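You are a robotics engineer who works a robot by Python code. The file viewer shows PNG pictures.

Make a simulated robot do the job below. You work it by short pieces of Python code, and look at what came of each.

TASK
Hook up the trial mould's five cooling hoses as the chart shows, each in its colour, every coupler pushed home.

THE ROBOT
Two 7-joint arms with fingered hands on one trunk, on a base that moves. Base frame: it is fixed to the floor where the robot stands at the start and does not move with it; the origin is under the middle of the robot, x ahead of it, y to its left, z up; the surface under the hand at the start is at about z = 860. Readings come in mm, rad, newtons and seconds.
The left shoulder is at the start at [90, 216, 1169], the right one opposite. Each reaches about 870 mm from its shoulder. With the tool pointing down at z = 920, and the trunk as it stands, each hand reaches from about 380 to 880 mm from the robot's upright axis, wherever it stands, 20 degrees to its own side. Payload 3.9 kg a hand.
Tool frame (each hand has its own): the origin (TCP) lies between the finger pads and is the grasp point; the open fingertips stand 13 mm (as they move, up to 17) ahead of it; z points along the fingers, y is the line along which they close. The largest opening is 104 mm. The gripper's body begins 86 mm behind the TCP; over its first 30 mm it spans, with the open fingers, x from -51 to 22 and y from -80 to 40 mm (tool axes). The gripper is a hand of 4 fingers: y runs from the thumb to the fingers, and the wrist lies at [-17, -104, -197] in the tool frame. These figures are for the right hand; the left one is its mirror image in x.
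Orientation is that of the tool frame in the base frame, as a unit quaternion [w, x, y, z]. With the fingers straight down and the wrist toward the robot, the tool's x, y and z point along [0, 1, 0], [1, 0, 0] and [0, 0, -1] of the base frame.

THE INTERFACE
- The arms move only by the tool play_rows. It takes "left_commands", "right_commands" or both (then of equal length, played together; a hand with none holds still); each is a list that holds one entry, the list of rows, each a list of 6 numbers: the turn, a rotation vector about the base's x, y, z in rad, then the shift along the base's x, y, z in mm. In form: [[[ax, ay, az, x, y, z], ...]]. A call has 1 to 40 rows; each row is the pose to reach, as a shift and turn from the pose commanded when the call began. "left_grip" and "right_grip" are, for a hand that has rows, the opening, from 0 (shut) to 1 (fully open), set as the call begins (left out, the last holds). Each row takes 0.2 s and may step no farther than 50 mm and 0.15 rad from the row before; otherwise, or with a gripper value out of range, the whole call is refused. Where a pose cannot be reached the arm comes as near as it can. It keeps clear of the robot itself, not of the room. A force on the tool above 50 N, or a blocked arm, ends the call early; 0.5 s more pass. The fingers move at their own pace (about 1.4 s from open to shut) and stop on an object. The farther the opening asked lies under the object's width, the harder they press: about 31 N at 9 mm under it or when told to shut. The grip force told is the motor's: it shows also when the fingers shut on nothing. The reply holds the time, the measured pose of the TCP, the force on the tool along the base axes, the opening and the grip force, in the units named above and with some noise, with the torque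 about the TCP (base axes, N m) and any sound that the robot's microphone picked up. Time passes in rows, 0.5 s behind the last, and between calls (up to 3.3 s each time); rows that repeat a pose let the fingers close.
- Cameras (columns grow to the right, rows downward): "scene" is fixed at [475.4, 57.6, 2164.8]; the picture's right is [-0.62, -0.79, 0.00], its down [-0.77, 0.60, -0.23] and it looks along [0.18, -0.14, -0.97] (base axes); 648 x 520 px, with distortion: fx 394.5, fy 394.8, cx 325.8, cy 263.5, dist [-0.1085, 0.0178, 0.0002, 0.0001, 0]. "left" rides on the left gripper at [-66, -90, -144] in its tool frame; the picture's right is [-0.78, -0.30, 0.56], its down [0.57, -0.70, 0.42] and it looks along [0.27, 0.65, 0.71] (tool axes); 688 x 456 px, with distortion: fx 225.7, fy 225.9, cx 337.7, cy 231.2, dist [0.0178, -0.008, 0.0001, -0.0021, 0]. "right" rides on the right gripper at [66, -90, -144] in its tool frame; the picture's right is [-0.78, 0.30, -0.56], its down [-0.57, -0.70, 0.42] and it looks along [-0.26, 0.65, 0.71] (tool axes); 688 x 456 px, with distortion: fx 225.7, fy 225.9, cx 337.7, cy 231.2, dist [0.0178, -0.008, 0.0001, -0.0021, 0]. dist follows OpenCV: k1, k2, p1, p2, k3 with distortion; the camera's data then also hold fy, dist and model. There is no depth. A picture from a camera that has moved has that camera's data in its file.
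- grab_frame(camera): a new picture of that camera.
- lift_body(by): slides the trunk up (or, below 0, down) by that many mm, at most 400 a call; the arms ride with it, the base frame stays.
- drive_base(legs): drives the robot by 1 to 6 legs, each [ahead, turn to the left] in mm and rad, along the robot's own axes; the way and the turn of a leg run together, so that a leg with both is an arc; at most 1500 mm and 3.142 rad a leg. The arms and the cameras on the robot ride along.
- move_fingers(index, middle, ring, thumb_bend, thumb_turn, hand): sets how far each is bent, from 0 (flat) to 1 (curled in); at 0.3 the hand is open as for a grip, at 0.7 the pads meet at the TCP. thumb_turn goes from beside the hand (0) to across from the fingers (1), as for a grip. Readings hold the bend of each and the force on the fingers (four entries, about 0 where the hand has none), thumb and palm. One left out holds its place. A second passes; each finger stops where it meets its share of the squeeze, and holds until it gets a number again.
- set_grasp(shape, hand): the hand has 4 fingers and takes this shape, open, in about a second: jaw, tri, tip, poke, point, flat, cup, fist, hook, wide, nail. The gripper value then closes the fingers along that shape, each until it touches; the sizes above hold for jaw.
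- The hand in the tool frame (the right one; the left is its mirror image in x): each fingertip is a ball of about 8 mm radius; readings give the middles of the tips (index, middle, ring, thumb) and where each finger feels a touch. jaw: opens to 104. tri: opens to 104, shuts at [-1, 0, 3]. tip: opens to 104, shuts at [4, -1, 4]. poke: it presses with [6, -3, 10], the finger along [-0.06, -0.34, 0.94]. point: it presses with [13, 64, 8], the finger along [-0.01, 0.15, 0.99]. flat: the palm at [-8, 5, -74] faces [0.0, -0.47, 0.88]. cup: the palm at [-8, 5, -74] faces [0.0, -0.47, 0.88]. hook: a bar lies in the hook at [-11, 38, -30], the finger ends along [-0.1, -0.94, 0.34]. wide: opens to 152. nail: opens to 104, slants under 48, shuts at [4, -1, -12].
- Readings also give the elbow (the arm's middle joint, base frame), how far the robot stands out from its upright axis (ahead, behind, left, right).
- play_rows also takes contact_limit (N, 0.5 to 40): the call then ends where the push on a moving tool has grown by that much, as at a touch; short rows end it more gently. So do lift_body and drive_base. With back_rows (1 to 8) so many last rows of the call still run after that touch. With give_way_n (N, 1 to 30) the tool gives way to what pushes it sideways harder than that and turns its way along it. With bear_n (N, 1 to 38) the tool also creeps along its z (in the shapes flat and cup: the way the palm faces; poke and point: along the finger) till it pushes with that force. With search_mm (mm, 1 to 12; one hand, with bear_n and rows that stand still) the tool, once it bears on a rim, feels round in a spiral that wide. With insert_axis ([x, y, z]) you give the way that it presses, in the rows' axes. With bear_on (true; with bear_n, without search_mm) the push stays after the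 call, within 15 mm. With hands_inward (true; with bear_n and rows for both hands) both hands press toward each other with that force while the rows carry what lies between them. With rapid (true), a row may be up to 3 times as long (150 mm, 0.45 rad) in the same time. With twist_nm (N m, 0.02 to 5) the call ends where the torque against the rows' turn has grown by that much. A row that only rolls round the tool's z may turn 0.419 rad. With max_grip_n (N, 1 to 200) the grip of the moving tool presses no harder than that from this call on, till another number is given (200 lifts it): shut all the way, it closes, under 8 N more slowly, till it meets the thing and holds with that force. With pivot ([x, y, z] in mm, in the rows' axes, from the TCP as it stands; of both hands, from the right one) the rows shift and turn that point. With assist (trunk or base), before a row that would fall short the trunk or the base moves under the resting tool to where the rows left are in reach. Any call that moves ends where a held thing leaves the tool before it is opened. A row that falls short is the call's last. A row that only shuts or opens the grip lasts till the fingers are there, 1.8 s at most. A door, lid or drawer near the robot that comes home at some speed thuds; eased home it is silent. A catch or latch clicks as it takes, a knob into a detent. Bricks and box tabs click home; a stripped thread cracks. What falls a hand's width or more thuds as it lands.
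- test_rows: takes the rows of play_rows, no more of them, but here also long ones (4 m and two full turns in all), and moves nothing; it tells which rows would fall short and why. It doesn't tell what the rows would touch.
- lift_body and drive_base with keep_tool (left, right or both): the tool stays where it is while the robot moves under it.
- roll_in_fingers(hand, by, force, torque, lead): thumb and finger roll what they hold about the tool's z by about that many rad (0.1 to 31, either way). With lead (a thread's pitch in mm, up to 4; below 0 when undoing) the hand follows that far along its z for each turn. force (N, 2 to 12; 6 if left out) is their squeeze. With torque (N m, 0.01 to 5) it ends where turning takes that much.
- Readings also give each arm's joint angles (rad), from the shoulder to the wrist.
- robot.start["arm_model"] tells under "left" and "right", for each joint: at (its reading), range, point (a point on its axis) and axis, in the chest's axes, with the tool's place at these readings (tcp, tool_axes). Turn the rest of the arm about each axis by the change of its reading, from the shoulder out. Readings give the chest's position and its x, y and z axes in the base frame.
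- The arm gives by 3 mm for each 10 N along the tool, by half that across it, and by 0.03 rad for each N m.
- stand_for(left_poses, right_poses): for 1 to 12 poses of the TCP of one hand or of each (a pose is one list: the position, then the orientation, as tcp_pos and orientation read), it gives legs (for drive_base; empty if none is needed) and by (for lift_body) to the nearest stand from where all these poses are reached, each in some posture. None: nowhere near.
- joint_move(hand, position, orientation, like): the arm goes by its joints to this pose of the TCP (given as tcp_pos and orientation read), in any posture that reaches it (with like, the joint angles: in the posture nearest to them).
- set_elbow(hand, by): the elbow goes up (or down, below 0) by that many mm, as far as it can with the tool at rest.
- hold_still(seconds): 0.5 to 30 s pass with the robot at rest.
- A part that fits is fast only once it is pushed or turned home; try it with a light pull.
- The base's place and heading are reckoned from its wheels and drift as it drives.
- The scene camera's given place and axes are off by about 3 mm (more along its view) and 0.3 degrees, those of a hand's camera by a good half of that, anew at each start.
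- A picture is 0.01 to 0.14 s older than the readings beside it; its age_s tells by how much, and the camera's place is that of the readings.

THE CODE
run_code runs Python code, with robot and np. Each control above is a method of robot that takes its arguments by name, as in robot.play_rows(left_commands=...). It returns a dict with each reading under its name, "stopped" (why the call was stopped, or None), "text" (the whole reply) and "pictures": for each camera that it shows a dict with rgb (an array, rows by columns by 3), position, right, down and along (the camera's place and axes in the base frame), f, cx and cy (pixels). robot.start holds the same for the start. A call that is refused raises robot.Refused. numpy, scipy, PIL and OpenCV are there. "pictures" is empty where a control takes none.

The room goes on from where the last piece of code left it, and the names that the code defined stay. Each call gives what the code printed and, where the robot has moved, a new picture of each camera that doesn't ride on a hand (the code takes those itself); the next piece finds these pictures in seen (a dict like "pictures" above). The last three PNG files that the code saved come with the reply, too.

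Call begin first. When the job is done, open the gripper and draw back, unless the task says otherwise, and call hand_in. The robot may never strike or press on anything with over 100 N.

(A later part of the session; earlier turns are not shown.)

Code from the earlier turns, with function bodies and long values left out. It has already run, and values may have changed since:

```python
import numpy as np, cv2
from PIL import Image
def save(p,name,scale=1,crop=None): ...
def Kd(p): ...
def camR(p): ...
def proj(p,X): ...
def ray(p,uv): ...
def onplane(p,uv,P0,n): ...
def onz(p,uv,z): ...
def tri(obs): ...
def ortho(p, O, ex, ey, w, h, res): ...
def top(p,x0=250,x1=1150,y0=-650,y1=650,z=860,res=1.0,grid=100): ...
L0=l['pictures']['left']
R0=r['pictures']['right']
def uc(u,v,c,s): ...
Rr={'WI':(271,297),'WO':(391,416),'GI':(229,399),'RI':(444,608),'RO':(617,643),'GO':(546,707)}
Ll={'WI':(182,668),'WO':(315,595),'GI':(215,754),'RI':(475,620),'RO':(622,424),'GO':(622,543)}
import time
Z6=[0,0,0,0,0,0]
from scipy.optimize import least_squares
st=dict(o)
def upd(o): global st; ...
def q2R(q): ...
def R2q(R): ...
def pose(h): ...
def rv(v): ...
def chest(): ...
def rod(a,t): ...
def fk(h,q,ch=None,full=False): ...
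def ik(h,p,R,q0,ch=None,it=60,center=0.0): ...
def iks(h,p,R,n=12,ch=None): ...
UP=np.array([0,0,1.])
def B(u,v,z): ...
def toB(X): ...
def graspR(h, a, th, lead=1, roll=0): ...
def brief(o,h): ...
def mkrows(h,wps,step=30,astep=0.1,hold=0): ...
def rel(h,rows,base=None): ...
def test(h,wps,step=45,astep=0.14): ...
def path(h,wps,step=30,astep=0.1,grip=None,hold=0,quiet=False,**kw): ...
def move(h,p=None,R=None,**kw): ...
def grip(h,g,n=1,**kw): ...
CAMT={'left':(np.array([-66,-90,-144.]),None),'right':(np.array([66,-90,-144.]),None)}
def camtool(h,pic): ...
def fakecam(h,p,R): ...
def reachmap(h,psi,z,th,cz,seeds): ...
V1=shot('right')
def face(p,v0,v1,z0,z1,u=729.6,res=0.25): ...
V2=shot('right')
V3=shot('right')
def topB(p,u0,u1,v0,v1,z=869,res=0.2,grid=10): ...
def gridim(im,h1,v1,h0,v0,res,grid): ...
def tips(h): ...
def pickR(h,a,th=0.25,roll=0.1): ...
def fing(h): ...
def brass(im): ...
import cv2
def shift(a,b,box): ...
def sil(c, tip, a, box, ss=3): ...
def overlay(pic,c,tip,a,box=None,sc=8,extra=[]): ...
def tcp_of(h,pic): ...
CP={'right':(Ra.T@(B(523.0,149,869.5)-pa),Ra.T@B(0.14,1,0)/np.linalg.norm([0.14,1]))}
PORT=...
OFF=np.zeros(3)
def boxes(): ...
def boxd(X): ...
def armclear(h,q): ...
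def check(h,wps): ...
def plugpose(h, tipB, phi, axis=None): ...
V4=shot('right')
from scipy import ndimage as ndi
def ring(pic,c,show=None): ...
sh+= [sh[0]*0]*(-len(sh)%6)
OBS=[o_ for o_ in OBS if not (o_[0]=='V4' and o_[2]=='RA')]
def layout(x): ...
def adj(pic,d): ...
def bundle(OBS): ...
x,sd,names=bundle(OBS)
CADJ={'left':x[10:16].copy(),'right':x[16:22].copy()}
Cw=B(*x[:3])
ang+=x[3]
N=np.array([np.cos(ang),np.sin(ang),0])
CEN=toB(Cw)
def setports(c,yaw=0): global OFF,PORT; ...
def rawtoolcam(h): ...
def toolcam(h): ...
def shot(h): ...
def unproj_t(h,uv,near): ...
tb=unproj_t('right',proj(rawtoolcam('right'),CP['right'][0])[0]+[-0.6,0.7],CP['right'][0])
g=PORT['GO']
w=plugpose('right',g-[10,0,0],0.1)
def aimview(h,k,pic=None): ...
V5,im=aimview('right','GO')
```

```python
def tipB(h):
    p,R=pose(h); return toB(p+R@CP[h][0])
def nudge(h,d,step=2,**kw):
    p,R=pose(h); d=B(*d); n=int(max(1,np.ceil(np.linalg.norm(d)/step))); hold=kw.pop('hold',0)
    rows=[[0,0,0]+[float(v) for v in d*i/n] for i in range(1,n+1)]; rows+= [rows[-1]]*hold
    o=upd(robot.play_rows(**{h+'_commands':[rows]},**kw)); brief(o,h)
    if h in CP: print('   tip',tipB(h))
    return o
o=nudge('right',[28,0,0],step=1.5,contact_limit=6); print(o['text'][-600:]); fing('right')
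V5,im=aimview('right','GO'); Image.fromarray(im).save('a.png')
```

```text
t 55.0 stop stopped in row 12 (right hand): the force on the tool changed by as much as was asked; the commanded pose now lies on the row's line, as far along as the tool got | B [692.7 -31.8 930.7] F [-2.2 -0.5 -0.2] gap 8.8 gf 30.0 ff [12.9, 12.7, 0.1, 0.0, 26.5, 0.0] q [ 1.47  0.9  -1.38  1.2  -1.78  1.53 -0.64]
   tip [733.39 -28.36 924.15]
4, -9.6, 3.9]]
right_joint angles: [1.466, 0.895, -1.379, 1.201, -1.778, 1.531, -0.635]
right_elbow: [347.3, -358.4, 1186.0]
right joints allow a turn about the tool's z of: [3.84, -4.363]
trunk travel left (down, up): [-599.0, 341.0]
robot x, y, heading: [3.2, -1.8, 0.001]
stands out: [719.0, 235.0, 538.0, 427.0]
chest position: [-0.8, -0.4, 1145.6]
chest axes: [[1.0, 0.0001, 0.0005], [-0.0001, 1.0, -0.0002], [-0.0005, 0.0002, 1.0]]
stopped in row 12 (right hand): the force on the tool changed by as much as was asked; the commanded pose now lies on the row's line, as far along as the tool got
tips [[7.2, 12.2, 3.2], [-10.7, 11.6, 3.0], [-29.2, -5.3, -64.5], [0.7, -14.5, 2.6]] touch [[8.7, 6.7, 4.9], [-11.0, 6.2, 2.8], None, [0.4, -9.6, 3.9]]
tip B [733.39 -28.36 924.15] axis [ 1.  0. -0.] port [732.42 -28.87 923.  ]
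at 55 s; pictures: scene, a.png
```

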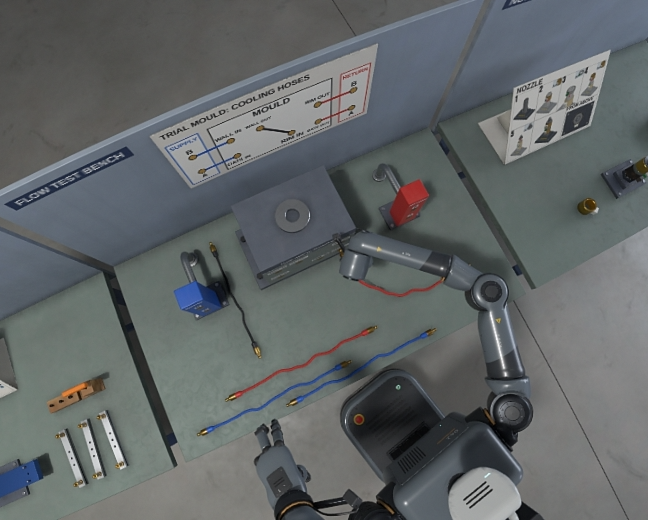

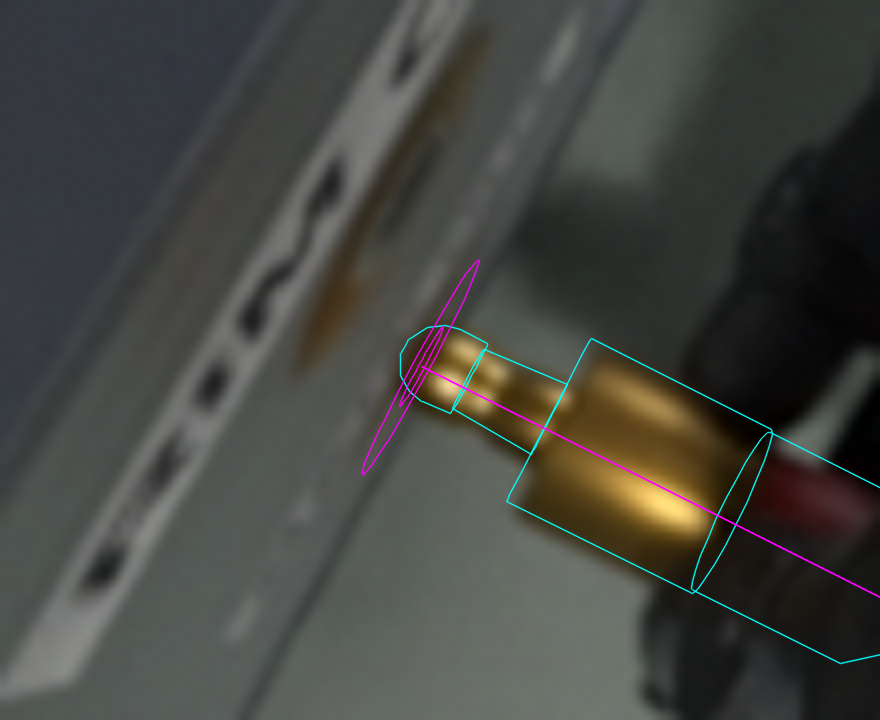

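```python
def extra(o):
    for ln in o['text'].split('\n'):
        k=ln.split(':')[0]
        if k not in o and 'joints allow' not in ln: print('   >>',ln)
    print([k for k in o if k not in robot.start and not k.startswith(('left','right'))])
o=upd(robot.play_rows(right_commands=[[Z6]*3],bear_n=14,search_mm=5,insert_axis=[float(v) for v in N])); brief(o,'right'); print(o['text'][-500:]); fing('right')
V5,im=aimview('right','GO'); Image.fromarray(im).save('a.png')
```

```text
t 60.5 stop stopped in row 3 (right hand): the held thing left the tool; the commanded pose is now the measured one | B [702.5 -32.3 928.8] F [-4.6 -0.6 -0.3] gap 0.2 gf 18.1 ff [0.0, 0.1, 0.0, 0.0, 0.0, 0.0] q [ 1.47  0.87 -1.38  1.14 -1.78  1.52 -0.66]
elbow: [348.9, -349.7, 1180.8]
right joints allow a turn about the tool's z of: [3.84, -4.538]
the right tool went since the first touch: [9.4, -1.2, -1.7]
trunk travel left (down, up): [-599.0, 341.0]
robot x, y, heading: [3.2, -1.8, 0.001]
stands out: [729.0, 235.0, 538.0, 421.0]
chest position: [0.9, -0.2, 1147.4]
chest axes: [[1.0, 0.0003, -0.0002], [-0.0003, 1.0, 0.0], [0.0002, 0.0, 1.0]]
stopped in row 3 (right hand): the held thing left the tool; the commanded pose is now the measured one
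tips [[7.4, 6.1, 3.6], [-11.0, 4.0, 4.2], [-30.7, -6.7, -53.8], [0.1, -7.3, 3.7]] touch [[8.7, 6.7, 4.9], [-11.0, 6.2, 2.8], None, [0.4, -9.6, 3.9]]
tip B [743.08 -28.93 922.05] axis [ 1.   -0.   -0.01] port [732.42 -28.87 923.  ]
at 61 s; pictures: scene, a.png
```

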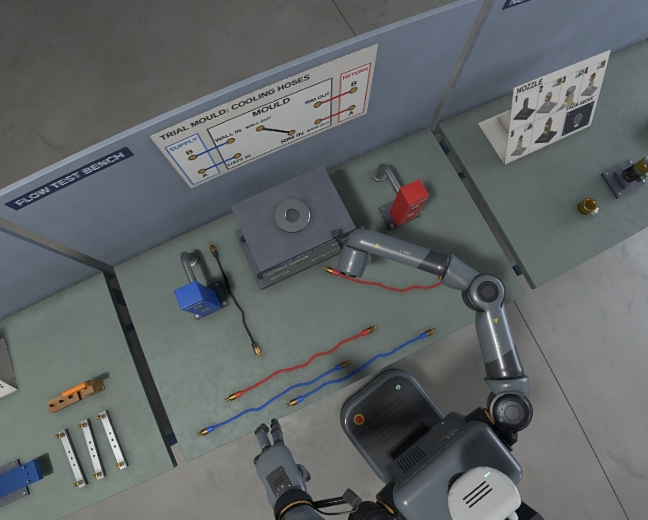

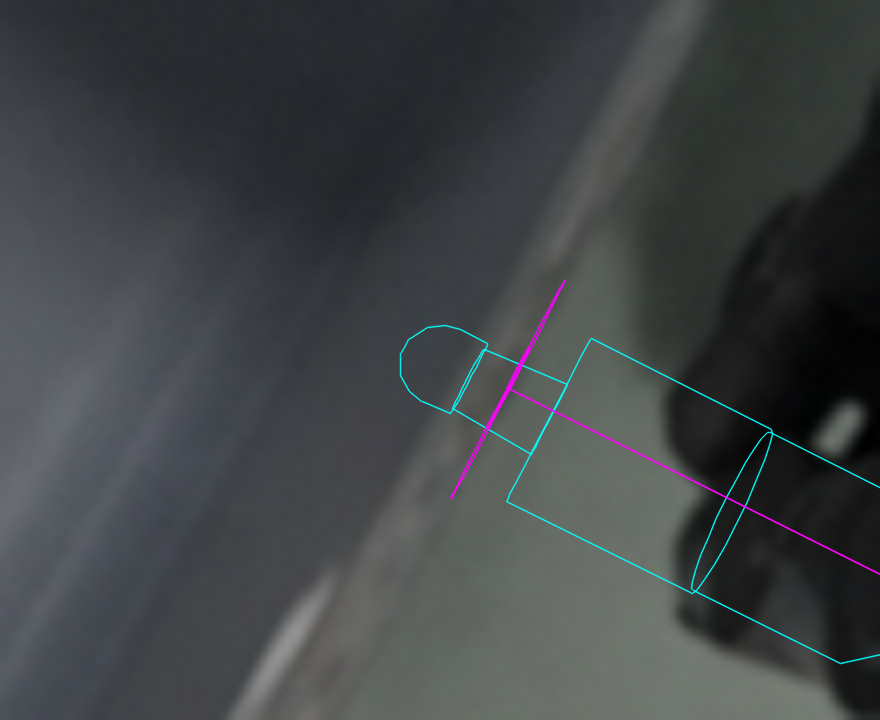

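```python
Vx=shot('right'); print(o['right_torque'],toB(o['right_torque']))
del CP['right']
o=nudge('right',[-20,0,5],step=5,hold=2)
o=nudge('right',[-70,0,30],step=20,hold=2,right_grip=0.33)
V6=shot('right'); save(V6,'a.png',2); save(Vx,'b.png',1)
```

```text
[0.03, 0.03, -0.03] [ 0.02  0.04 -0.03]
t 62.2 stop None | B [682.4 -31.4 934. ] F [-0.1 -0.   0. ] gap 0.2 gf 30.2 ff [0.0, 0.0, 0.1, 0.0, 0.0, 0.0] q [ 1.47  0.92 -1.37  1.25 -1.77  1.54 -0.61]
t 63.6 stop None | B [613.7 -30.8 963.7] F [-0.7 -0.4  0. ] gap 34.4 gf 0.1 ff [0.0, 0.0, 0.1, 0.0, 0.0, 0.0] q [ 1.49  1.06 -1.34  1.57 -1.73  1.63 -0.43]
at 64 s; pictures: scene, a.png, b.png
```

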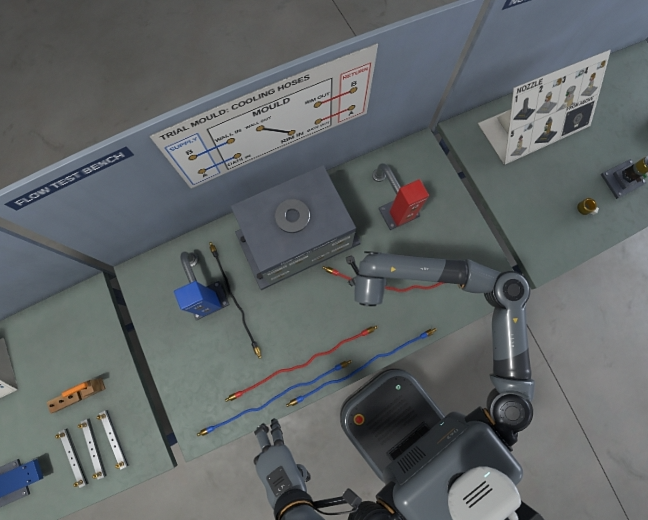

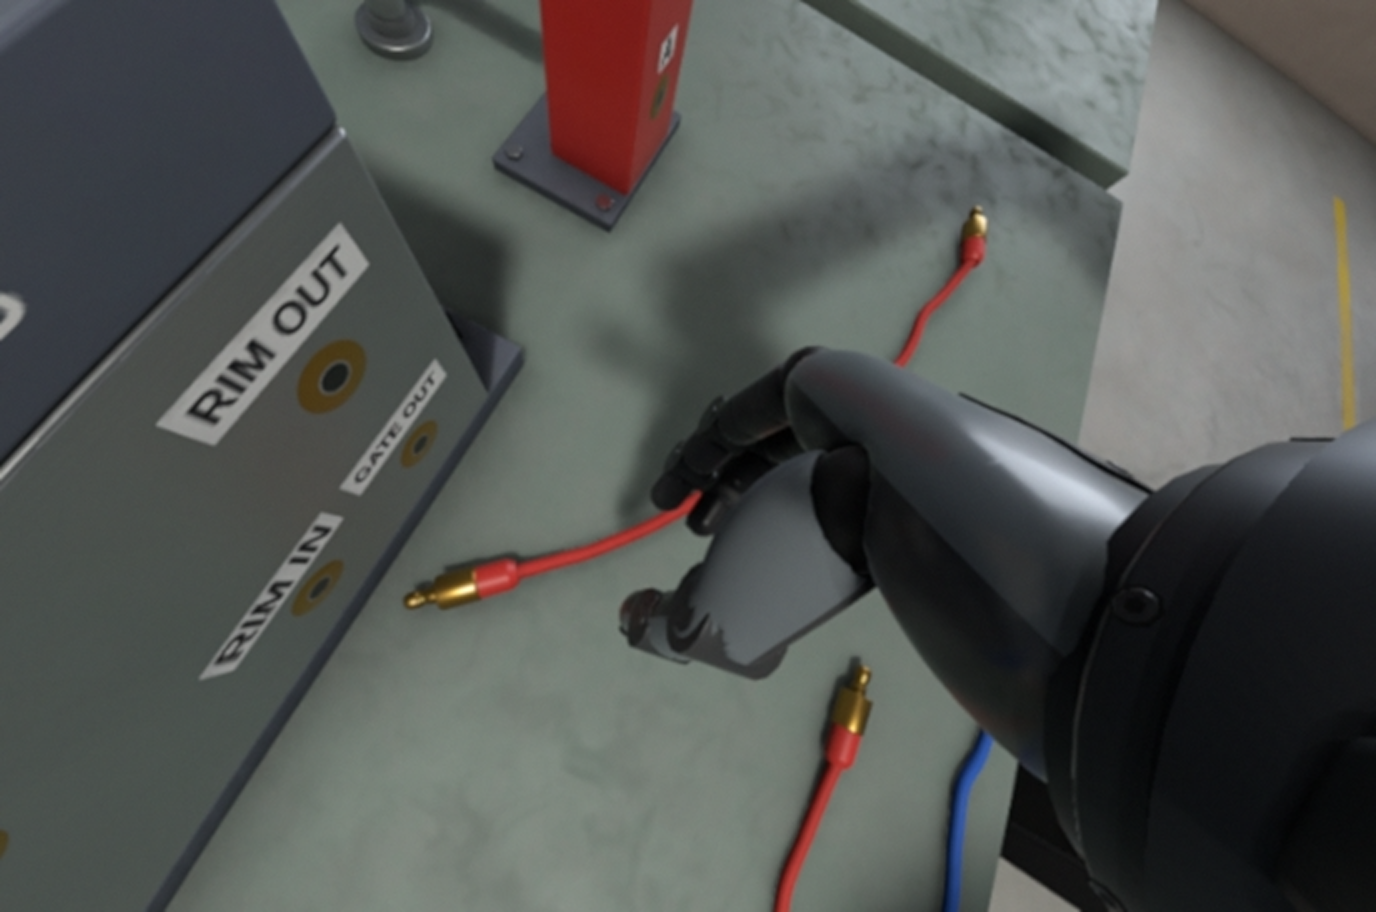

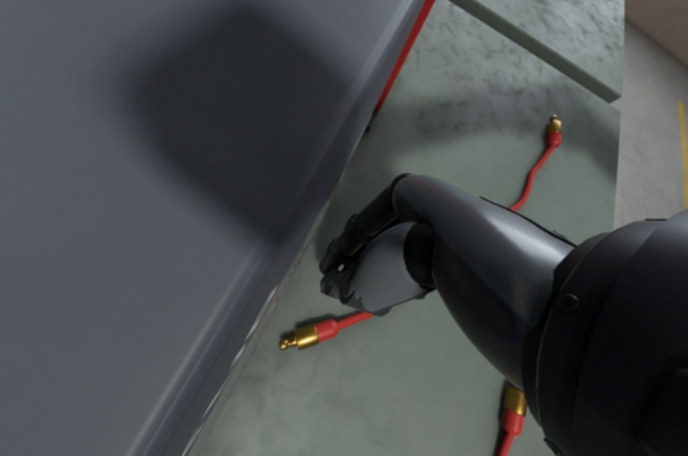

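```python
def spheres(h,p,R,q=None):
    sx=1 if h=='right' else -1
    loc=np.array([[0,0,-8,22],[-10,35,-40,32],[-5,-35,-35,30],[-12,0,-80,45],[-17,-45,-120,48],[66,-95,-150,24],[25,-80,-155,18],[-17,-80,-165,55]],float); loc[:,0]*=sx
    S=np.c_[p+loc[:,:3]@R.T,loc[:,3]]
    if q is not None:
        _,_,pts,ax=fk(h,q,None,True); s=np.linspace(0,1,4)[:,None]
        for a,b,r in [(pts[2],pts[3],65),(pts[3],pts[4],65),(pts[4],pts[5],70),(pts[5],pts[6],70)]:
            S=np.vstack([S,np.c_[a+(b-a)*s,np.full(4,r)]])
    return S
def envd(S):
    X=toB(S[:,:3]); return min((np.linalg.norm(np.maximum(0,np.maximum(lo-X,X-hi)),axis=1)-S[:,3]).min() for lo,hi in boxes())
def sdist(A,Bs): return (np.linalg.norm(A[:,None,:3]-Bs[None,:,:3],axis=2)-A[:,None,3]-Bs[None,:,3]).min()
def findview(h,target,others,dirwant,n=1500,seed=0,q0=None,dmin=170,dmax=420):
    # others: list of sphere sets to keep clear of; dirwant: direction to be resolved
    rs=np.random.RandomState(seed); c=toolcam(h); M=camR(c); out=[]; q0=np.array(st[h+'_joint angles']) if q0 is None else q0
    side=1 if h=='left' else -1
    for i in range(n*20):
        d=rs.uniform(dmin,dmax); az=rs.uniform(0.3,1.4); el=rs.uniform(-0.05,0.6)
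        C=target+d*B(-np.cos(az)*np.cos(el),side*np.sin(az)*np.cos(el),np.sin(el))
        px=rs.uniform(380,620); py=rs.uniform(50,400)
        if rs.rand()<0.3: px=rs.uniform(200,400);py=rs.uniform(40,140)
        if h=='right': px=688-px
        vt=M@np.array([(px-337.7)/225.7,(py-231.2)/225.9,1]); vt/=np.linalg.norm(vt); vw=(target-C)/d
        axx=np.cross(vt,vw); R=rv(vw*rs.uniform(-np.pi,np.pi))@rv(axx/np.linalg.norm(axx)*np.arccos(vt@vw))
        p=C-R@c['position']
        fl=R@np.array([0,.6,.8])
        if fl[2]>0.1 or fl@chest()[1][:,0]<-0.2: continue
        S=spheres(h,p,R)
        if envd(S)<35 or min(sdist(S,O) for O in others)<40: continue
        # line of sight
        ls=np.c_[C+(target-C)*np.linspace(0,0.85,12)[:,None],np.zeros(12)]
        if sdist(ls,others[0][1:])<0: continue
        cam=dict(c); cam['position']=C; cam['right'],cam['down'],cam['along']=(R@M).T
        uv=proj(cam,[target,target+dirwant]); sc=np.linalg.norm(uv[1]-uv[0])*(1-(vw@dirwant)**2)
        out.append((sc,p,R))
        if len(out)>=n: break
    out.sort(key=lambda t:-t[0]); res=[]
    for sc,p,R in out[:400]:
        q,e,m=ik(h,p,R,q0,it=40,center=0.3)
        if e>1 or m<0.25 or np.sign(q[5])!=np.sign(q0[5]): continue
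        S=spheres(h,p,R,q)
        if envd(S)<25 or min(sdist(S,O) for O in others)<30: continue
        res.append((sc,p,R,q))
        if len(res)>=4: break
    for sc,p,R,q in res: print(round(sc,2),'tcp',toB(p).round(),'cam',toB(p+R@c['position']).round(),'z',toB(R[:,2]),'y',toB(R[:,1]),'q',q)
    return res
def armS(h,p,R):
    q,e,m=ik(h,p,R,st[h+'_joint angles']); return spheres(h,p,R,q)
print(toB(onz(V6,uc(405,603,(0,0),2),869)),toB(onz(V6,uc(500,577,(0,0),2),869)))
Rins=graspR('right',N,0.12,roll=0.3); print(toB(Rins.T))
Sr=[armS('right',B(700,-29,928),Rins),armS('right',B(620,-29,928),Rins)]
t0=time.time(); res=findview('left',B(*PORT['GO'])-N*10,Sr,UP); print(time.time()-t0)
Image.fromarray(topB(V6,640,740,-40,80,res=0.125)).save('b.png')
```

```text
[715.27  43.47 869.  ] [679.27  12.05 869.  ]
[[ 0.99 -0.04  0.11]
 [-0.   -0.96 -0.3 ]
 [ 0.12  0.29 -0.95]]
1.25 tcp [481. -37. 938.] cam [ 461.  116. 1032.] z [ 0.7  -0.63 -0.34] y [-0.54 -0.15 -0.83] q [ 1.32  0.79 -1.33  1.86 -1.61  0.77  0.67]
1.23 tcp [516.  -1. 937.] cam [518. 172. 991.] z [ 0.61 -0.76 -0.22] y [-0.62 -0.29 -0.73] q [ 1.07  0.85 -1.22  1.69 -1.12  0.74  0.01]
1.17 tcp [572. 180. 939.] cam [ 652.  257. 1082.] z [ 0.   -0.84 -0.55] y [-0.17  0.54 -0.82] q [ 1.38  0.89 -1.38  1.18 -1.13  1.41 -1.17]
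1.13 tcp [517. 173. 937.] cam [ 555.  253. 1095.] z [ 0.26 -0.78 -0.57] y [-0.12  0.56 -0.82] q [ 1.26  1.15 -1.27  1.7  -1.37  1.17 -0.75]
8.461339712142944
at 64 s; pictures: b.png
```

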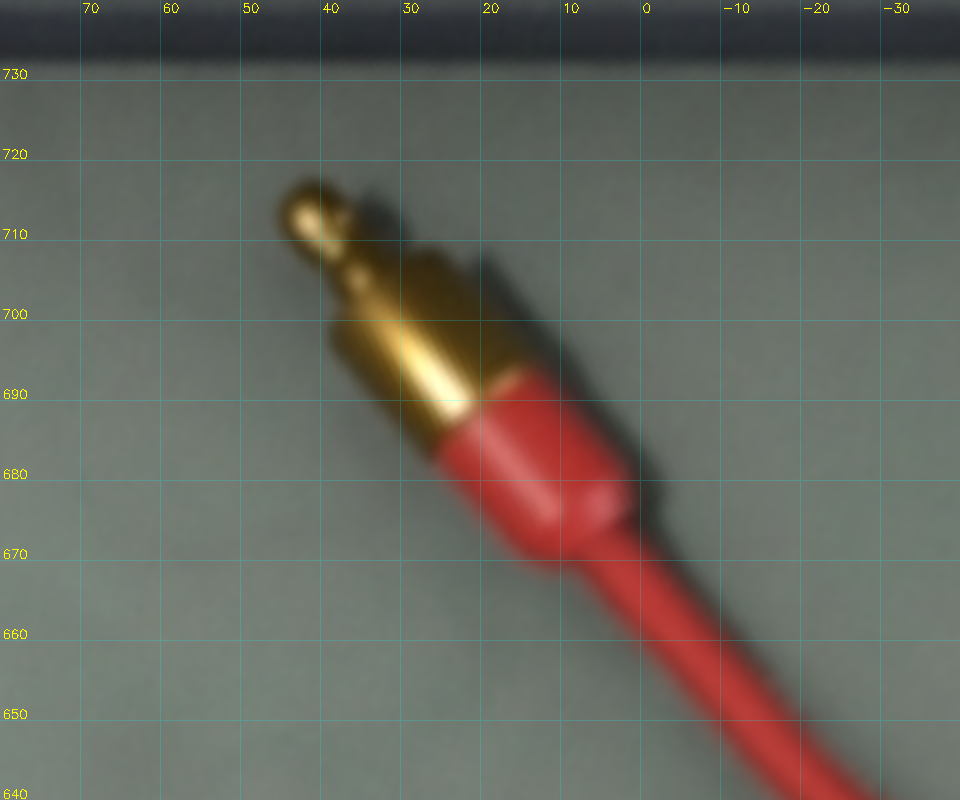

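```python
def dirB(deg): return B(np.cos(np.radians(deg)),np.sin(np.radians(deg)),0)
Rg=pickR('right',dirB(33),0.2,0.07)
wps=[(B(650,0,930),Rg),(B(676,9.5,900),Rg)]
check('right',wps+[(B(676,9.5,876),Rg)])
path('right',wps,step=15,astep=0.08,hold=2,contact_limit=5)
V=shot('right'); save(V,'a.png',3,(150,100,500,400))
```

```text
err 0.0 margin 0.35 armclear 75.0 camclear 65.0 q [ 1.53  0.68 -1.58  1.26 -2.11  1.54 -0.91] elbow [ 425.36 -210.82 1179.07]
t 68.1 stop None | B [676.1  10.  900.8] F [ 0.1 -0.1 -0.1] gap 34.4 gf 0.0 ff [0.1, 0.1, 0.0, 0.0, 0.0, 0.0] q [ 1.57  0.7  -1.56  1.28 -2.09  1.57 -0.94]
at 68 s; pictures: scene, a.png
```

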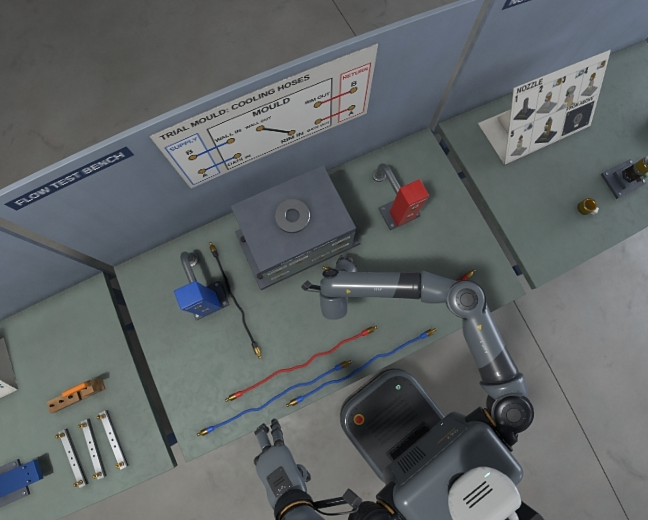

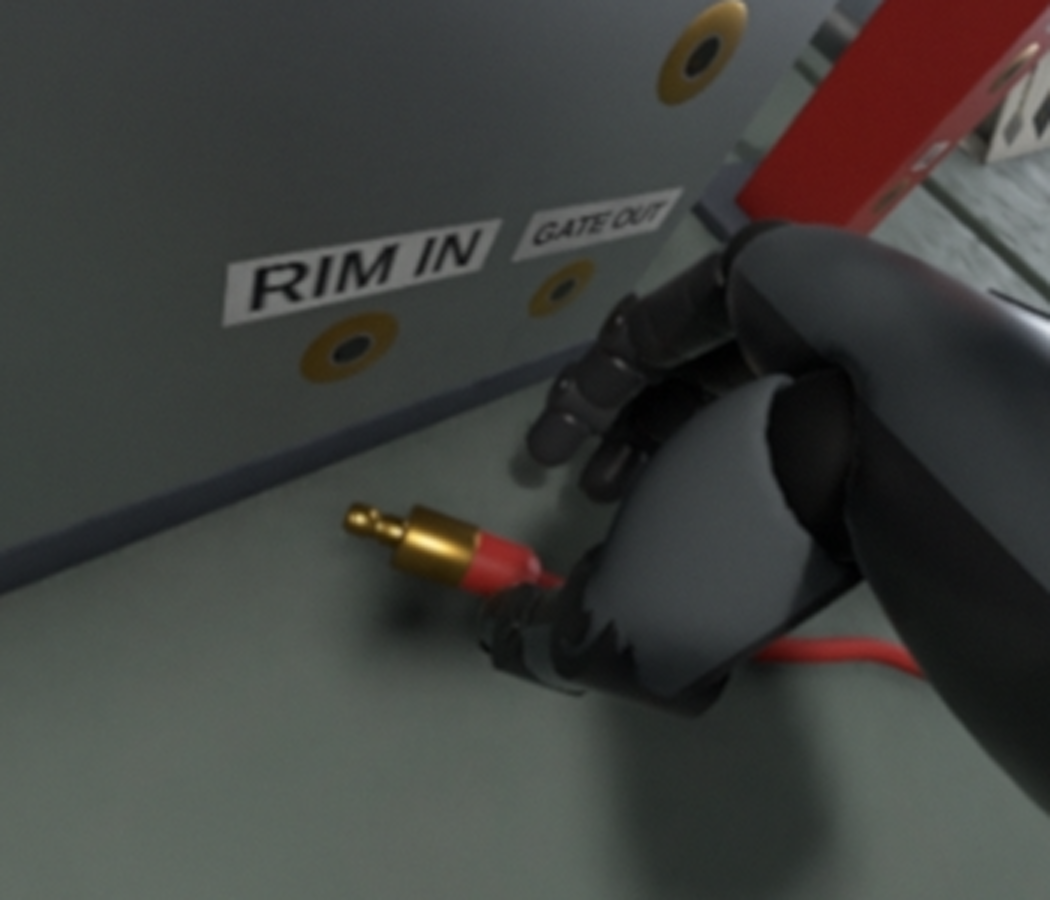

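```python
OBS2=[('V7',V,k,ring(V,PORT[k])[1]) for k in ('RI','GO','RO')]; print([ring(V,PORT[k])[0] for k in ('RI','GO','RO')])
o=nudge('right',[2,2,-30],step=2,contact_limit=3); fing('right'); print(tips('right'))
o=grip('right',0.0,n=6,max_grip_n=5); fing('right')
pp,RR=pose('right')
o=move('right',pp+B(-65,10,0.5),rv([0,0,0.2])@RR,step=8,hold=1); fing('right')
o=grip('right',0.33,n=3)
o=nudge('right',[-5,-15,60],step=15,hold=3)
V=shot('right'); Image.fromarray(topB(V,580,680,-30,90,res=0.125)).save('b.png')
```

```text
[array([732.42,  42.38, 924.5 ]), array([732.42, -26.87, 924.5 ]), array([732.42, -27.37, 998.75])]
t 71.9 stop stopped in row 16 (right hand): the force on the tool changed by as much as was asked; the commanded pose now lies on the row's line, as far along as the tool got | B [676.9  10.5 875.6] F [-0.3  0.   0.3] gap 34.6 gf 0.0 ff [0.0, 0.1, 0.0, 0.0, 0.7, 0.0] q [ 1.53  0.67 -1.58  1.25 -2.11  1.54 -0.92]
tips [[8.7, 24.9, 4.3], [-10.7, 25.6, 4.0], [-28.9, -7.1, -53.2], [0.1, -25.6, 3.1]] touch [None, None, None, [-5.8, -28.3, 11.3]]
[[698.37  -5.45 874.76]
 [682.84 -16.57 871.29]
 [638.82  -1.97 921.51]
 [663.79  32.17 870.88]]
t 74.5 stop None | B [676.8  10.7 876. ] F [ 0.  -0.1  1.1] gap 6.8 gf 4.9 ff [2.7, 1.9, 0.0, 0.1, 6.7, 0.0] q [ 1.53  0.67 -1.58  1.25 -2.11  1.54 -0.92]
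tips [[7.7, 13.5, 4.4], [-10.9, 11.5, 3.9], [-29.9, -6.1, -61.8], [-0.2, -14.6, 3.2]] touch [[6.9, 7.3, 6.1], [-10.0, 6.2, 8.5], None, [0.1, -9.2, 5.0]]
t 76.6 stop None | B [611.1  20.1 876. ] F [ 0.7 -0.5  0.8] gap 6.7 gf 5.2 ff [2.9, 1.3, 0.0, 0.0, 6.1, 0.1] q [ 1.56  0.8  -1.6   1.6  -2.15  1.52 -0.87]
tips [[7.7, 13.5, 4.4], [-11.3, 11.3, 4.5], [-29.3, -4.8, -63.3], [-0.2, -14.6, 3.2]] touch [[7.2, 7.8, 6.6], [-6.9, 6.3, 6.8], None, [0.5, -9.0, 4.8]]
t 78.2 stop None | B [611.6  20.2 875.7] F [ 0.  -0.1  0.3] gap 32.1 gf 0.1 ff [0.1, 0.0, 0.0, 0.0, 0.0, 0.0] q [ 1.56  0.8  -1.6   1.59 -2.14  1.52 -0.87]
t 79.9 stop None | B [606.7   6.7 934.7] F [0.1 0.1 0.2] gap 32.2 gf 0.1 ff [0.0, 0.1, 0.1, 0.0, 0.0, 0.1] q [ 1.64  0.91 -1.56  1.69 -2.07  1.58 -0.93]
at 80 s; pictures: scene, b.png
```

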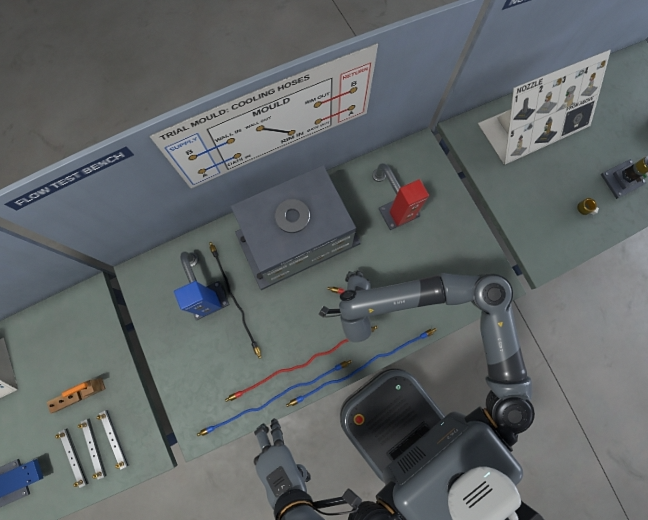

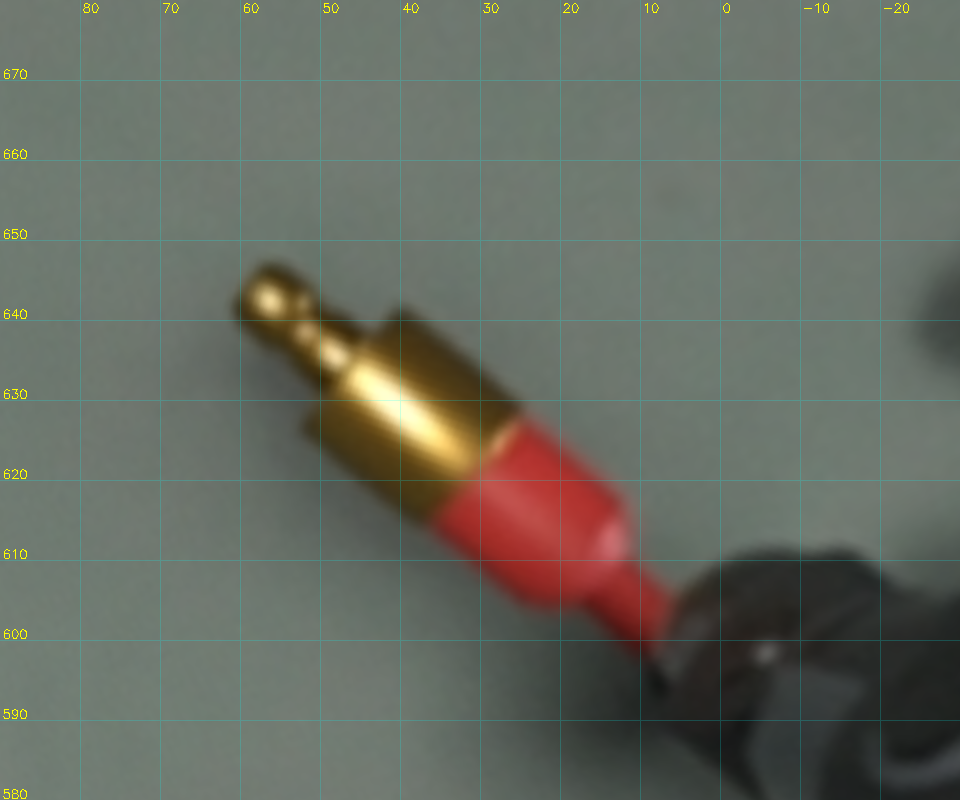

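```python
def pick(h,tip,deg,back=41,th=0.1,roll=0.0,press=8,g0=0.25,z0=890):
    a=dirB(deg); Rg=pickR(h,a,th,roll); p=B(tip[0],tip[1],0)-a*back
    move(h,p+UP*(z0+15),Rg,step=15,hold=1,grip=g0,quiet=True)
    move(h,p+UP*z0,Rg,step=10,hold=2,quiet=True)
    e=toB(p-pose(h)[0])
    o=nudge(h,[e[0]*0.6,e[1]*0.6,868-z0],step=2,contact_limit=3); fing(h); print(tips(h))
    o=upd(robot.play_rows(**{h+'_commands':[[Z6]*6]},bear_n=press,insert_axis=[0,0,-1])); brief(o,h); fing(h); print(tips(h))
    o=grip(h,0.0,n=8,max_grip_n=30,bear_n=press,insert_axis=[0,0,-1]); fing(h); print(tips(h))
    return shot(h)
Va=pick('right',(645,59.5),50)
o=nudge('right',[0,0,40],step=5,hold=3); fing('right')
Vb=shot('right')
save(np.hstack([v['rgb'][230:340,260:380] for v in (Va,Vb)]),'a.png',6)
```

```text
t 84.8 stop stopped in row 12 (right hand): the force on the tool changed by as much as was asked; the commanded pose now lies on the row's line, as far along as the tool got | B [619.9  29.2 873.2] F [0.3 0.3 0.4] gap 25.2 gf 0.0 ff [0.0, 0.9, 0.0, 0.0, 0.0, 0.0] q [ 1.55  0.78 -1.58  1.5  -2.07  1.48 -1.08]
tips [[9.6, 21.3, 4.0], [-11.0, 20.8, 4.0], [-29.8, -6.7, -53.8], [-0.3, -22.1, 3.1]] touch [None, [-15.9, 18.3, 13.1], None, None]
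[[642.59  23.13 870.31]
 [629.03   7.75 868.26]
 [591.98   6.97 923.74]
 [602.97  43.45 869.94]]
t 86.5 stop None | B [620.   29.3 872.7] F [ 0.4 -0.8  6.6] gap 27.8 gf 0.1 ff [0.0, 8.3, 0.0, 0.0, 0.0, 0.0] q [ 1.55  0.77 -1.59  1.49 -2.07  1.48 -1.07]
tips [[9.6, 21.3, 4.0], [-11.0, 20.8, 4.0], [-29.8, -6.7, -53.8], [-1.3, -21.9, 2.1]] touch [None, [-16.0, 18.3, 11.6], None, None]
[[642.7   23.14 869.94]
 [629.15   7.76 867.84]
 [591.79   7.07 923.11]
 [602.53  42.51 870.23]]
t 89.4 stop None | B [620.6  29.9 872.2] F [0.5 0.7 7.4] gap 12.8 gf 29.7 ff [15.3, 18.1, 0.1, 0.0, 29.9, 0.1] q [ 1.55  0.78 -1.58  1.49 -2.07  1.46 -1.08]
tips [[8.7, 15.6, 3.9], [-11.1, 14.5, 1.9], [-30.0, -5.0, -63.3], [-0.7, -13.3, 2.6]] touch [[8.1, 9.8, 3.0], [-12.2, 9.2, 3.8], None, [0.7, -9.8, 2.4]]
[[638.41  26.84 869.19]
 [624.8   12.29 869.17]
 [593.57   5.26 932.13]
 [610.16  38.12 869.56]]
t 91.7 stop None | B [619.8  28.8 906.3] F [ 0.1 -0.3 -0.4] gap 11.7 gf 30.1 ff [15.5, 10.8, 0.1, 0.1, 26.4, 0.0] q [ 1.6   0.82 -1.56  1.52 -2.02  1.51 -1.11]
tips [[8.7, 15.6, 3.9], [-10.5, 12.9, 3.1], [-30.0, -5.0, -63.3], [0.2, -12.7, 2.6]] touch [[8.1, 9.8, 4.4], [-11.4, 8.8, 2.0], None, [1.0, -8.3, 3.3]]
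at 92 s; pictures: scene, a.png
```

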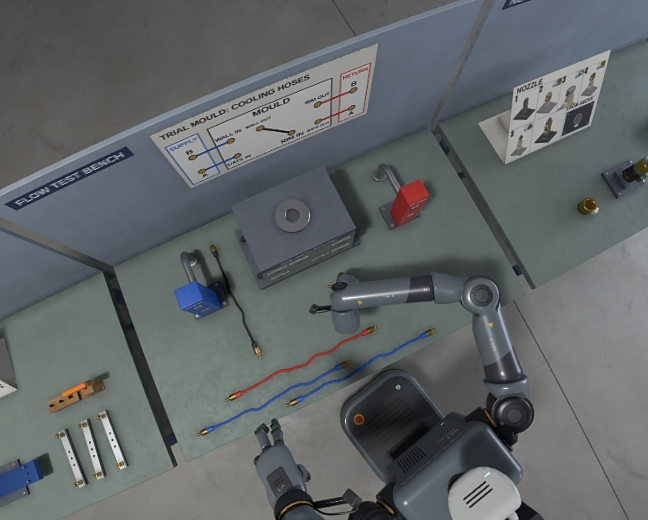

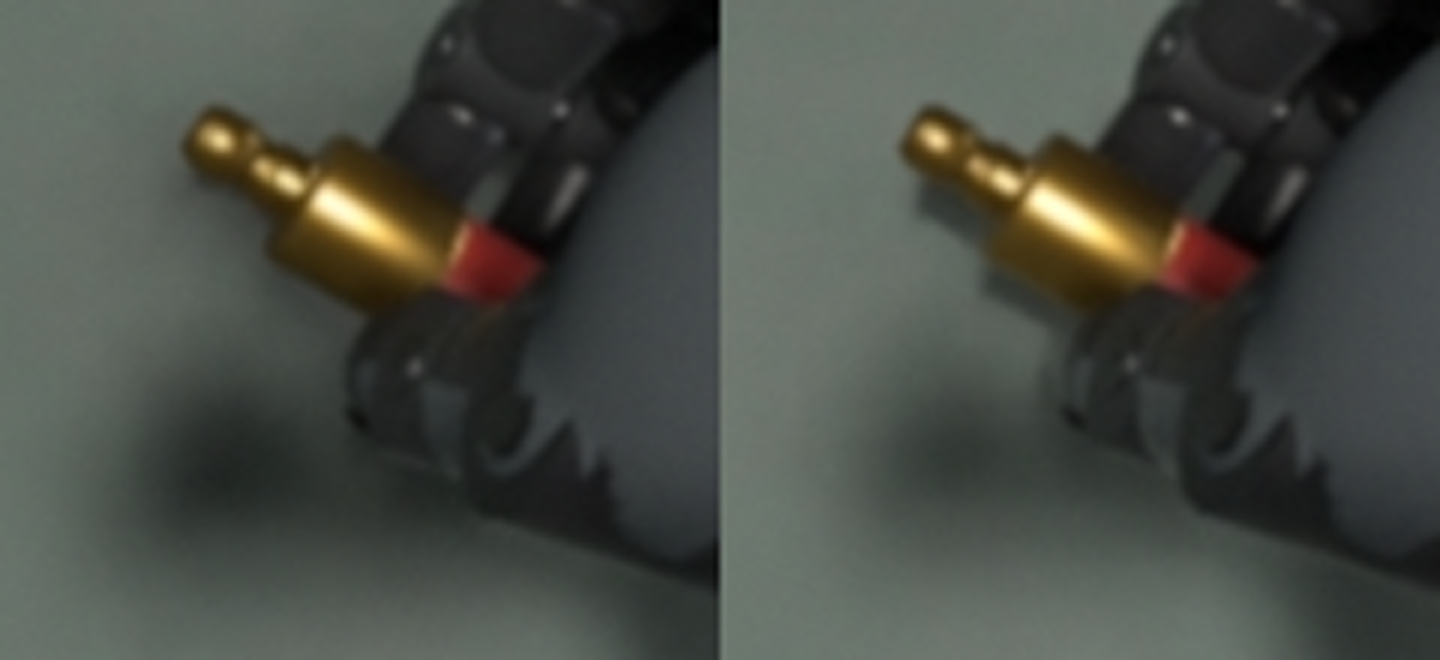

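```python
def bmask(im):
    f=im.astype(np.float32); r,g,b=f[...,0],f[...,1],f[...,2]; s=(r+g+b)/3+10
    m=np.clip(((r+g)/2-b)/s/0.45-0.12,0,1)*np.clip(((g-b)/(np.abs(r-b)+6)-0.12)/0.2,0,1)*np.clip((r-g+6)/s/0.1,0,1)
    fill=ndi.binary_fill_holes(m>0.6); m[ndi.binary_erosion(fill)]=1
    return m
def sdpoly(hull,Pp):
    a=hull; e=np.roll(a,-1,0)-a; n=np.c_[e[:,1],-e[:,0]]; n/=np.linalg.norm(n,axis=1)[:,None]+1e-9
    if ((a.mean(0)-a[0])@n[0])>0: n=-n
    return (Pp@n.T-(a*n).sum(1)).max(1)
def sil(c,tip,a,box=None):
    a=a/np.linalg.norm(a); e1=np.cross(a,[0.3,0.5,0.8]);e1/=np.linalg.norm(e1);e2=np.cross(a,e1)
    t=np.linspace(0,2*np.pi,20,endpoint=False); rg=np.cos(t)[:,None]*e1+np.sin(t)[:,None]*e2
    out=[]
    for prof in ([(0,0.8),(1,2.7),(2.5,3.7),(4,4),(7,3.9)],[(6,3.4),(17,3.9)],[(17,8.7),(37.5,8.7)],[(37.5,8.5),(54,8.5),(59,5)]):
        pts=np.vstack([tip-a*s+rg*r for s,r in prof]); uv=proj(c,pts); out.append(uv[cv2.convexHull(uv.astype(np.float32),returnPoints=False)[:,0]])
    return out
def fitc(views,tip0,a0,prior,smax=27,iters=2):
    # views: (rgb,cam); prior(tip,a)-> residual list
    tip,a=tip0.copy(),a0/np.linalg.norm(a0); masks=[bmask(v[0]) for v in views]
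    for it in range(iters):
        e1=np.cross(a,[0.3,0.5,0.8]);e1/=np.linalg.norm(e1);e2=np.cross(a,e1); data=[]
        for (rgb,c),m in zip(views,masks):
            hs=sil(c,tip,a); al=np.vstack(hs[:3]); lo=np.maximum(al.min(0)-8,0).astype(int); hi=np.minimum(al.max(0)+8,[687,455]).astype(int)
            yy,xx=np.mgrid[lo[1]:hi[1],lo[0]:hi[0]]; Pp=np.c_[xx.ravel(),yy.ravel()].astype(float)
            sd=np.min([sdpoly(hh,Pp) for hh in hs[:3]],0); u0,u1=proj(c,[tip,tip-a*smax]); d=(u1-u0)
            keep=(sd<(7 if it==0 else 4))&((Pp-u0)@d/(d@d)<1); Pp=Pp[keep]; data.append((c,Pp,m[Pp[:,1].astype(int),Pp[:,0].astype(int)]))
        def un(x): 
            aa=a+e1*x[3]/30+e2*x[4]/30; return tip+x[:3],aa/np.linalg.norm(aa)
        def f(x):
            t_,a_=un(x); r_=[]
            for i,(c,Pp,mv) in enumerate(data):
                sd=np.min([sdpoly(hh,Pp) for hh in sil(c,t_,a_)[:3]],0)
                r_.append((1/(1+np.exp(np.clip((sd-x[5+i])/(1.0 if it==0 else 0.45),-30,30)))-mv)/0.6)
            return np.r_[np.concatenate(r_),prior(t_,a_),x[5:]/0.7]
        s_=least_squares(f,np.zeros(5+len(views))+1e-3,diff_step=None,jac=lambda x:np.array([(f(x+0.03*e)-f(x-0.03*e))/0.06 for e in np.eye(len(x))]).T,max_nfev=25)
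        tip,a=un(s_.x)
    return tip,a,s_.x[5:]
def inhand(h,pic,th=0.1,back=41,other=None,init=None):
    sx=1 if h=='right' else -1; a0=np.array([sx*np.cos(th),0,np.sin(th)]); ft=np.array(st[h+'_fingertips']); c0=(ft[0]+ft[1])/4+ft[3]/2
    def prior(t,a):
        pt=t+a*((c0-t)@a); return [(pt[2]-c0[2])/0.7,(pt[1]-c0[1])/2.0,(a[2]-a0[2])/0.04]
    views=[(pic['rgb'],toolcam(h))]
    if other is not None:
        p,R=pose(h); c=dict(other); c['position']=R.T@(other['position']-p); c['right'],c['down'],c['along']=(R.T@camR(other)).T; views.append((other['rgb'],c))
    t0,a1=init or (np.array([0,c0[1],3])+a0*back,a0)
    t,a,d=fitc(views,t0,a1,prior); print('tip',t,'axis',a.round(3),'dil',d,'back',round((t-c0)@a,1))
    return (t,a),np.hstack([overlay({'rgb':v[0]},v[1],t,a,sc=7) for v in views])
CP['right'],im=inhand('right',Vb); Image.fromarray(im).save('a.png')
g=PORT['GO']; w2=plugpose('right',g-[45,0,0],0.08); w3=plugpose('right',g+[17,0,0],0.08)
check('right',[w2,w3]); print('cam',toB(w3[0]+w3[1]@np.array([66,-90,-144])))
Sr=[armS('right',*w3),armS('right',*w2),armS('right',*plugpose('right',g-[80,0,0],0.08))]
res=findview('left',B(*g)-N*20,Sr,UP)
```

```text
tip [38.02  0.78  6.62] axis [0.99 0.01 0.1 ] dil [0.61] back 38.5
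err 0.0 margin 0.44 armclear -11.0 camclear 1.0 q [ 1.47  0.8  -1.37  0.94 -1.66  1.56 -0.88] elbow [ 419.58 -249.41 1174.94]
cam [ 762.1   -15.42 1100.11]
1.28 tcp [490. -77. 974.] cam [464. 101. 955.] z [ 0.6  -0.66  0.45] y [-0.07 -0.6  -0.8 ] q [ 0.65  0.63 -1.13  1.83 -1.16  0.13 -0.72]
1.23 tcp [506.  -1. 937.] cam [508. 172. 991.] z [ 0.61 -0.76 -0.22] y [-0.62 -0.29 -0.73] q [ 1.07  0.87 -1.22  1.73 -1.13  0.73  0.03]
1.17 tcp [498.  -7. 988.] cam [498. 172. 960.] z [ 0.61 -0.76  0.23] y [-0.52 -0.6  -0.61] q [ 0.77  0.86 -1.11  1.83 -0.64  0.53 -0.64]
1.17 tcp [562. 180. 939.] cam [ 642.  257. 1082.] z [ 0.   -0.84 -0.55] y [-0.17  0.54 -0.82] q [ 1.38  0.92 -1.38  1.23 -1.13  1.4  -1.15]
at 92 s; pictures: a.png
```

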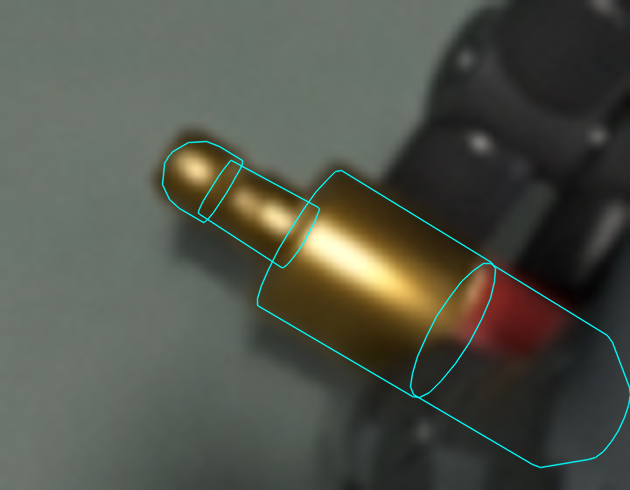

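```python
def boxes():
    c=np.array([732.4,76.1,0])+OFF
    return [(np.array(a)+c,np.array(b)+c) for a,b in [([0,-149,860],[230,149,1085]),([0,325,860],[62,395,1076]),([0,-395,860],[62,-325,1076]),([300,-900,860],[400,900,1700]),([-397,-900,800],[400,900,860])]]
def setports(c,yaw=0):
    global PORT,OFF
    PORT=layout(np.r_[c,yaw,70,75,0,360,0,-360]); OFF=np.array([c[0]-732.4,c[1]-76.1,0])
setports(CEN)
def armsegs(h,q):
    p,R,pts,ax=fk(h,q,None,True); d=pts[5]-pts[4]; e=pts[4]+ax[4]*(d@ax[4]); sx=1 if h=='right' else -1
    return [(pts[2],pts[3],60),(pts[3],pts[4],58),(pts[4],e,48),(e,pts[5]+(pts[5]-e)*0.15,52),(pts[5],p+R@np.array([-17*sx,-55,-132]),45)]
def armclear(h,q):
    p,R=fk(h,q); s=np.linspace(0,1,10)[:,None]; sx=1 if h=='right' else -1
    d=min((boxd(a+(b-a)*s)).min()-r for a,b,r in armsegs(h,q))
    return round(d),round(boxd(p+R@np.array([66*sx,-95,-150]))[:4].min()-20)
def spheres(h,p,R,q=None):
    sx=1 if h=='right' else -1
    loc=np.array([[0,0,-8,22],[-10,35,-40,32],[-5,-35,-35,30],[-12,0,-80,45],[-17,-45,-120,48],[66,-95,-150,24],[25,-80,-155,18],[-17,-80,-165,50]],float); loc[:,0]*=sx
    S=np.c_[p+loc[:,:3]@R.T,loc[:,3]]
    if q is not None:
        s=np.linspace(0,1,5)[:,None]
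        for a,b,r in armsegs(h,q)[:4]: S=np.vstack([S,np.c_[a+(b-a)*s,np.full(5,r)]])
    return S
q1=np.array([1.47,0.87,-1.38,1.14,-1.78,1.52,-0.66]); print('first try',armclear('right',q1),[toB(s_[0]).round() for s_ in armsegs('right',q1)])
for phi in (0.3,0.1,0,-0.1,-0.2,-0.35,-0.5):
    w3=plugpose('right',g+[17,0,0],phi); q,e,m=ik('right',*w3,q1)
    print(phi,round(e,1),round(m,2),armclear('right',q),q,[toB(s_[0]).round() for s_ in armsegs('right',q)[2:]],toB(w3[0]+w3[1]@np.array([66,-90,-144])))
```

```text
first try (32, 11) [array([ 215., -224., 1169.]), array([ 415., -268., 1182.]), array([ 514., -213., 1177.]), array([ 680.,  -52., 1161.]), array([ 638.,  -11., 1141.])]
0.3 0.0 0.32 (7, -5) [ 1.54  0.66 -1.44  0.81 -1.78  1.69 -0.88] [array([ 529., -161., 1177.]), array([ 711.,  -19., 1162.]), array([ 675.,   26., 1139.])] [ 762.1    22.91 1092.9 ]
0.1 0.0 0.43 (7, 2) [ 1.47  0.79 -1.36  0.93 -1.68  1.58 -0.88] [array([ 525., -204., 1171.]), array([ 711.,  -66., 1159.]), array([ 675.,  -18., 1146.])] [ 762.1   -11.88 1099.8 ]
0 0.0 0.49 (7, 3) [ 1.42  0.84 -1.32  0.97 -1.63  1.52 -0.89] [array([ 522., -225., 1165.]), array([ 710.,  -90., 1154.]), array([ 675.,  -41., 1146.])] [ 762.1   -29.61 1100.62]
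-0.1 0.0 0.55 (7, 2) [ 1.38  0.89 -1.28  1.01 -1.58  1.46 -0.91] [array([ 519., -244., 1158.]), array([ 709., -113., 1147.]), array([ 675.,  -63., 1143.])] [ 762.1   -47.34 1099.65]
-0.2 0.0 0.61 (7, 0) [ 1.32  0.94 -1.24  1.04 -1.52  1.4  -0.94] [array([ 514., -262., 1149.]), array([ 708., -136., 1137.]), array([ 675.,  -85., 1139.])] [ 762.1   -64.89 1096.93]
-0.35 0.0 0.7 (12, 3) [ 1.24  0.99 -1.18  1.07 -1.42  1.31 -1.  ] [array([ 506., -287., 1134.]), array([ 705., -169., 1118.]), array([ 675., -116., 1128.])] [ 762.1   -90.47 1089.59]
-0.5 0.0 0.78 (10, 24) [ 1.16  1.02 -1.13  1.09 -1.3   1.22 -1.08] [array([ 498., -308., 1115.]), array([ 701., -198., 1093.]), array([ 675., -146., 1113.])] [ 762.1  -114.68 1078.51]
at 92 s; pictures: none, as the robot has not moved
```

```python
w2=plugpose('right',g-[50,0,0],0.0); w3=plugpose('right',g+[17,0,0],0.0)
o=move('right',*w2,step=25,astep=0.1,hold=1)
hose=np.array([np.r_[B(u,v,z),25] for u,v,z in [(600,-30,915),(560,-50,890),(530,-90,870)]])
Sr=[armS('right',*w3),armS('right',*w2),armS('right',*plugpose('right',g-[80,0,0],0.0)),hose]
res=findview('left',B(*g)-N*20,Sr,UP,n=2500,seed=1)
```

```text
t 94.5 stop None | B [645.  -30.7 925.5] F [ 1.4  0.8 -0.6] gap 11.6 gf 29.7 ff [15.7, 11.0, 0.0, 0.0, 26.5, 0.0] q [ 1.4   1.02 -1.34  1.35 -1.6   1.51 -0.69]
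1.29 tcp [502. -26. 969.] cam [ 562.  137. 1018.] z [ 0.12 -0.97  0.19] y [-0.13 -0.21 -0.97] q [ 0.88  0.73 -1.07  1.58 -0.95  0.86 -1.12]
1.28 tcp [ 475.   -9. 1048.] cam [477. 162. 987.] z [ 0.51 -0.64  0.57] y [-0.23 -0.75 -0.63] q [ 0.5   0.74 -0.92  1.95 -0.6   0.44 -1.12]
1.26 tcp [515.   3. 956.] cam [538. 181. 978.] z [ 0.52 -0.85 -0.11] y [-0.7  -0.34 -0.63] q [ 1.03  0.85 -1.22  1.63 -0.79  0.83 -0.3 ]
1.23 tcp [637. 135. 981.] cam [482.  44. 959.] z [ 0.6   0.66 -0.45] y [ 0.8  -0.47  0.37] q [ 2.16  0.35 -2.13  1.67 -2.53  1.25 -1.76]
at 94 s; pictures: scene
```

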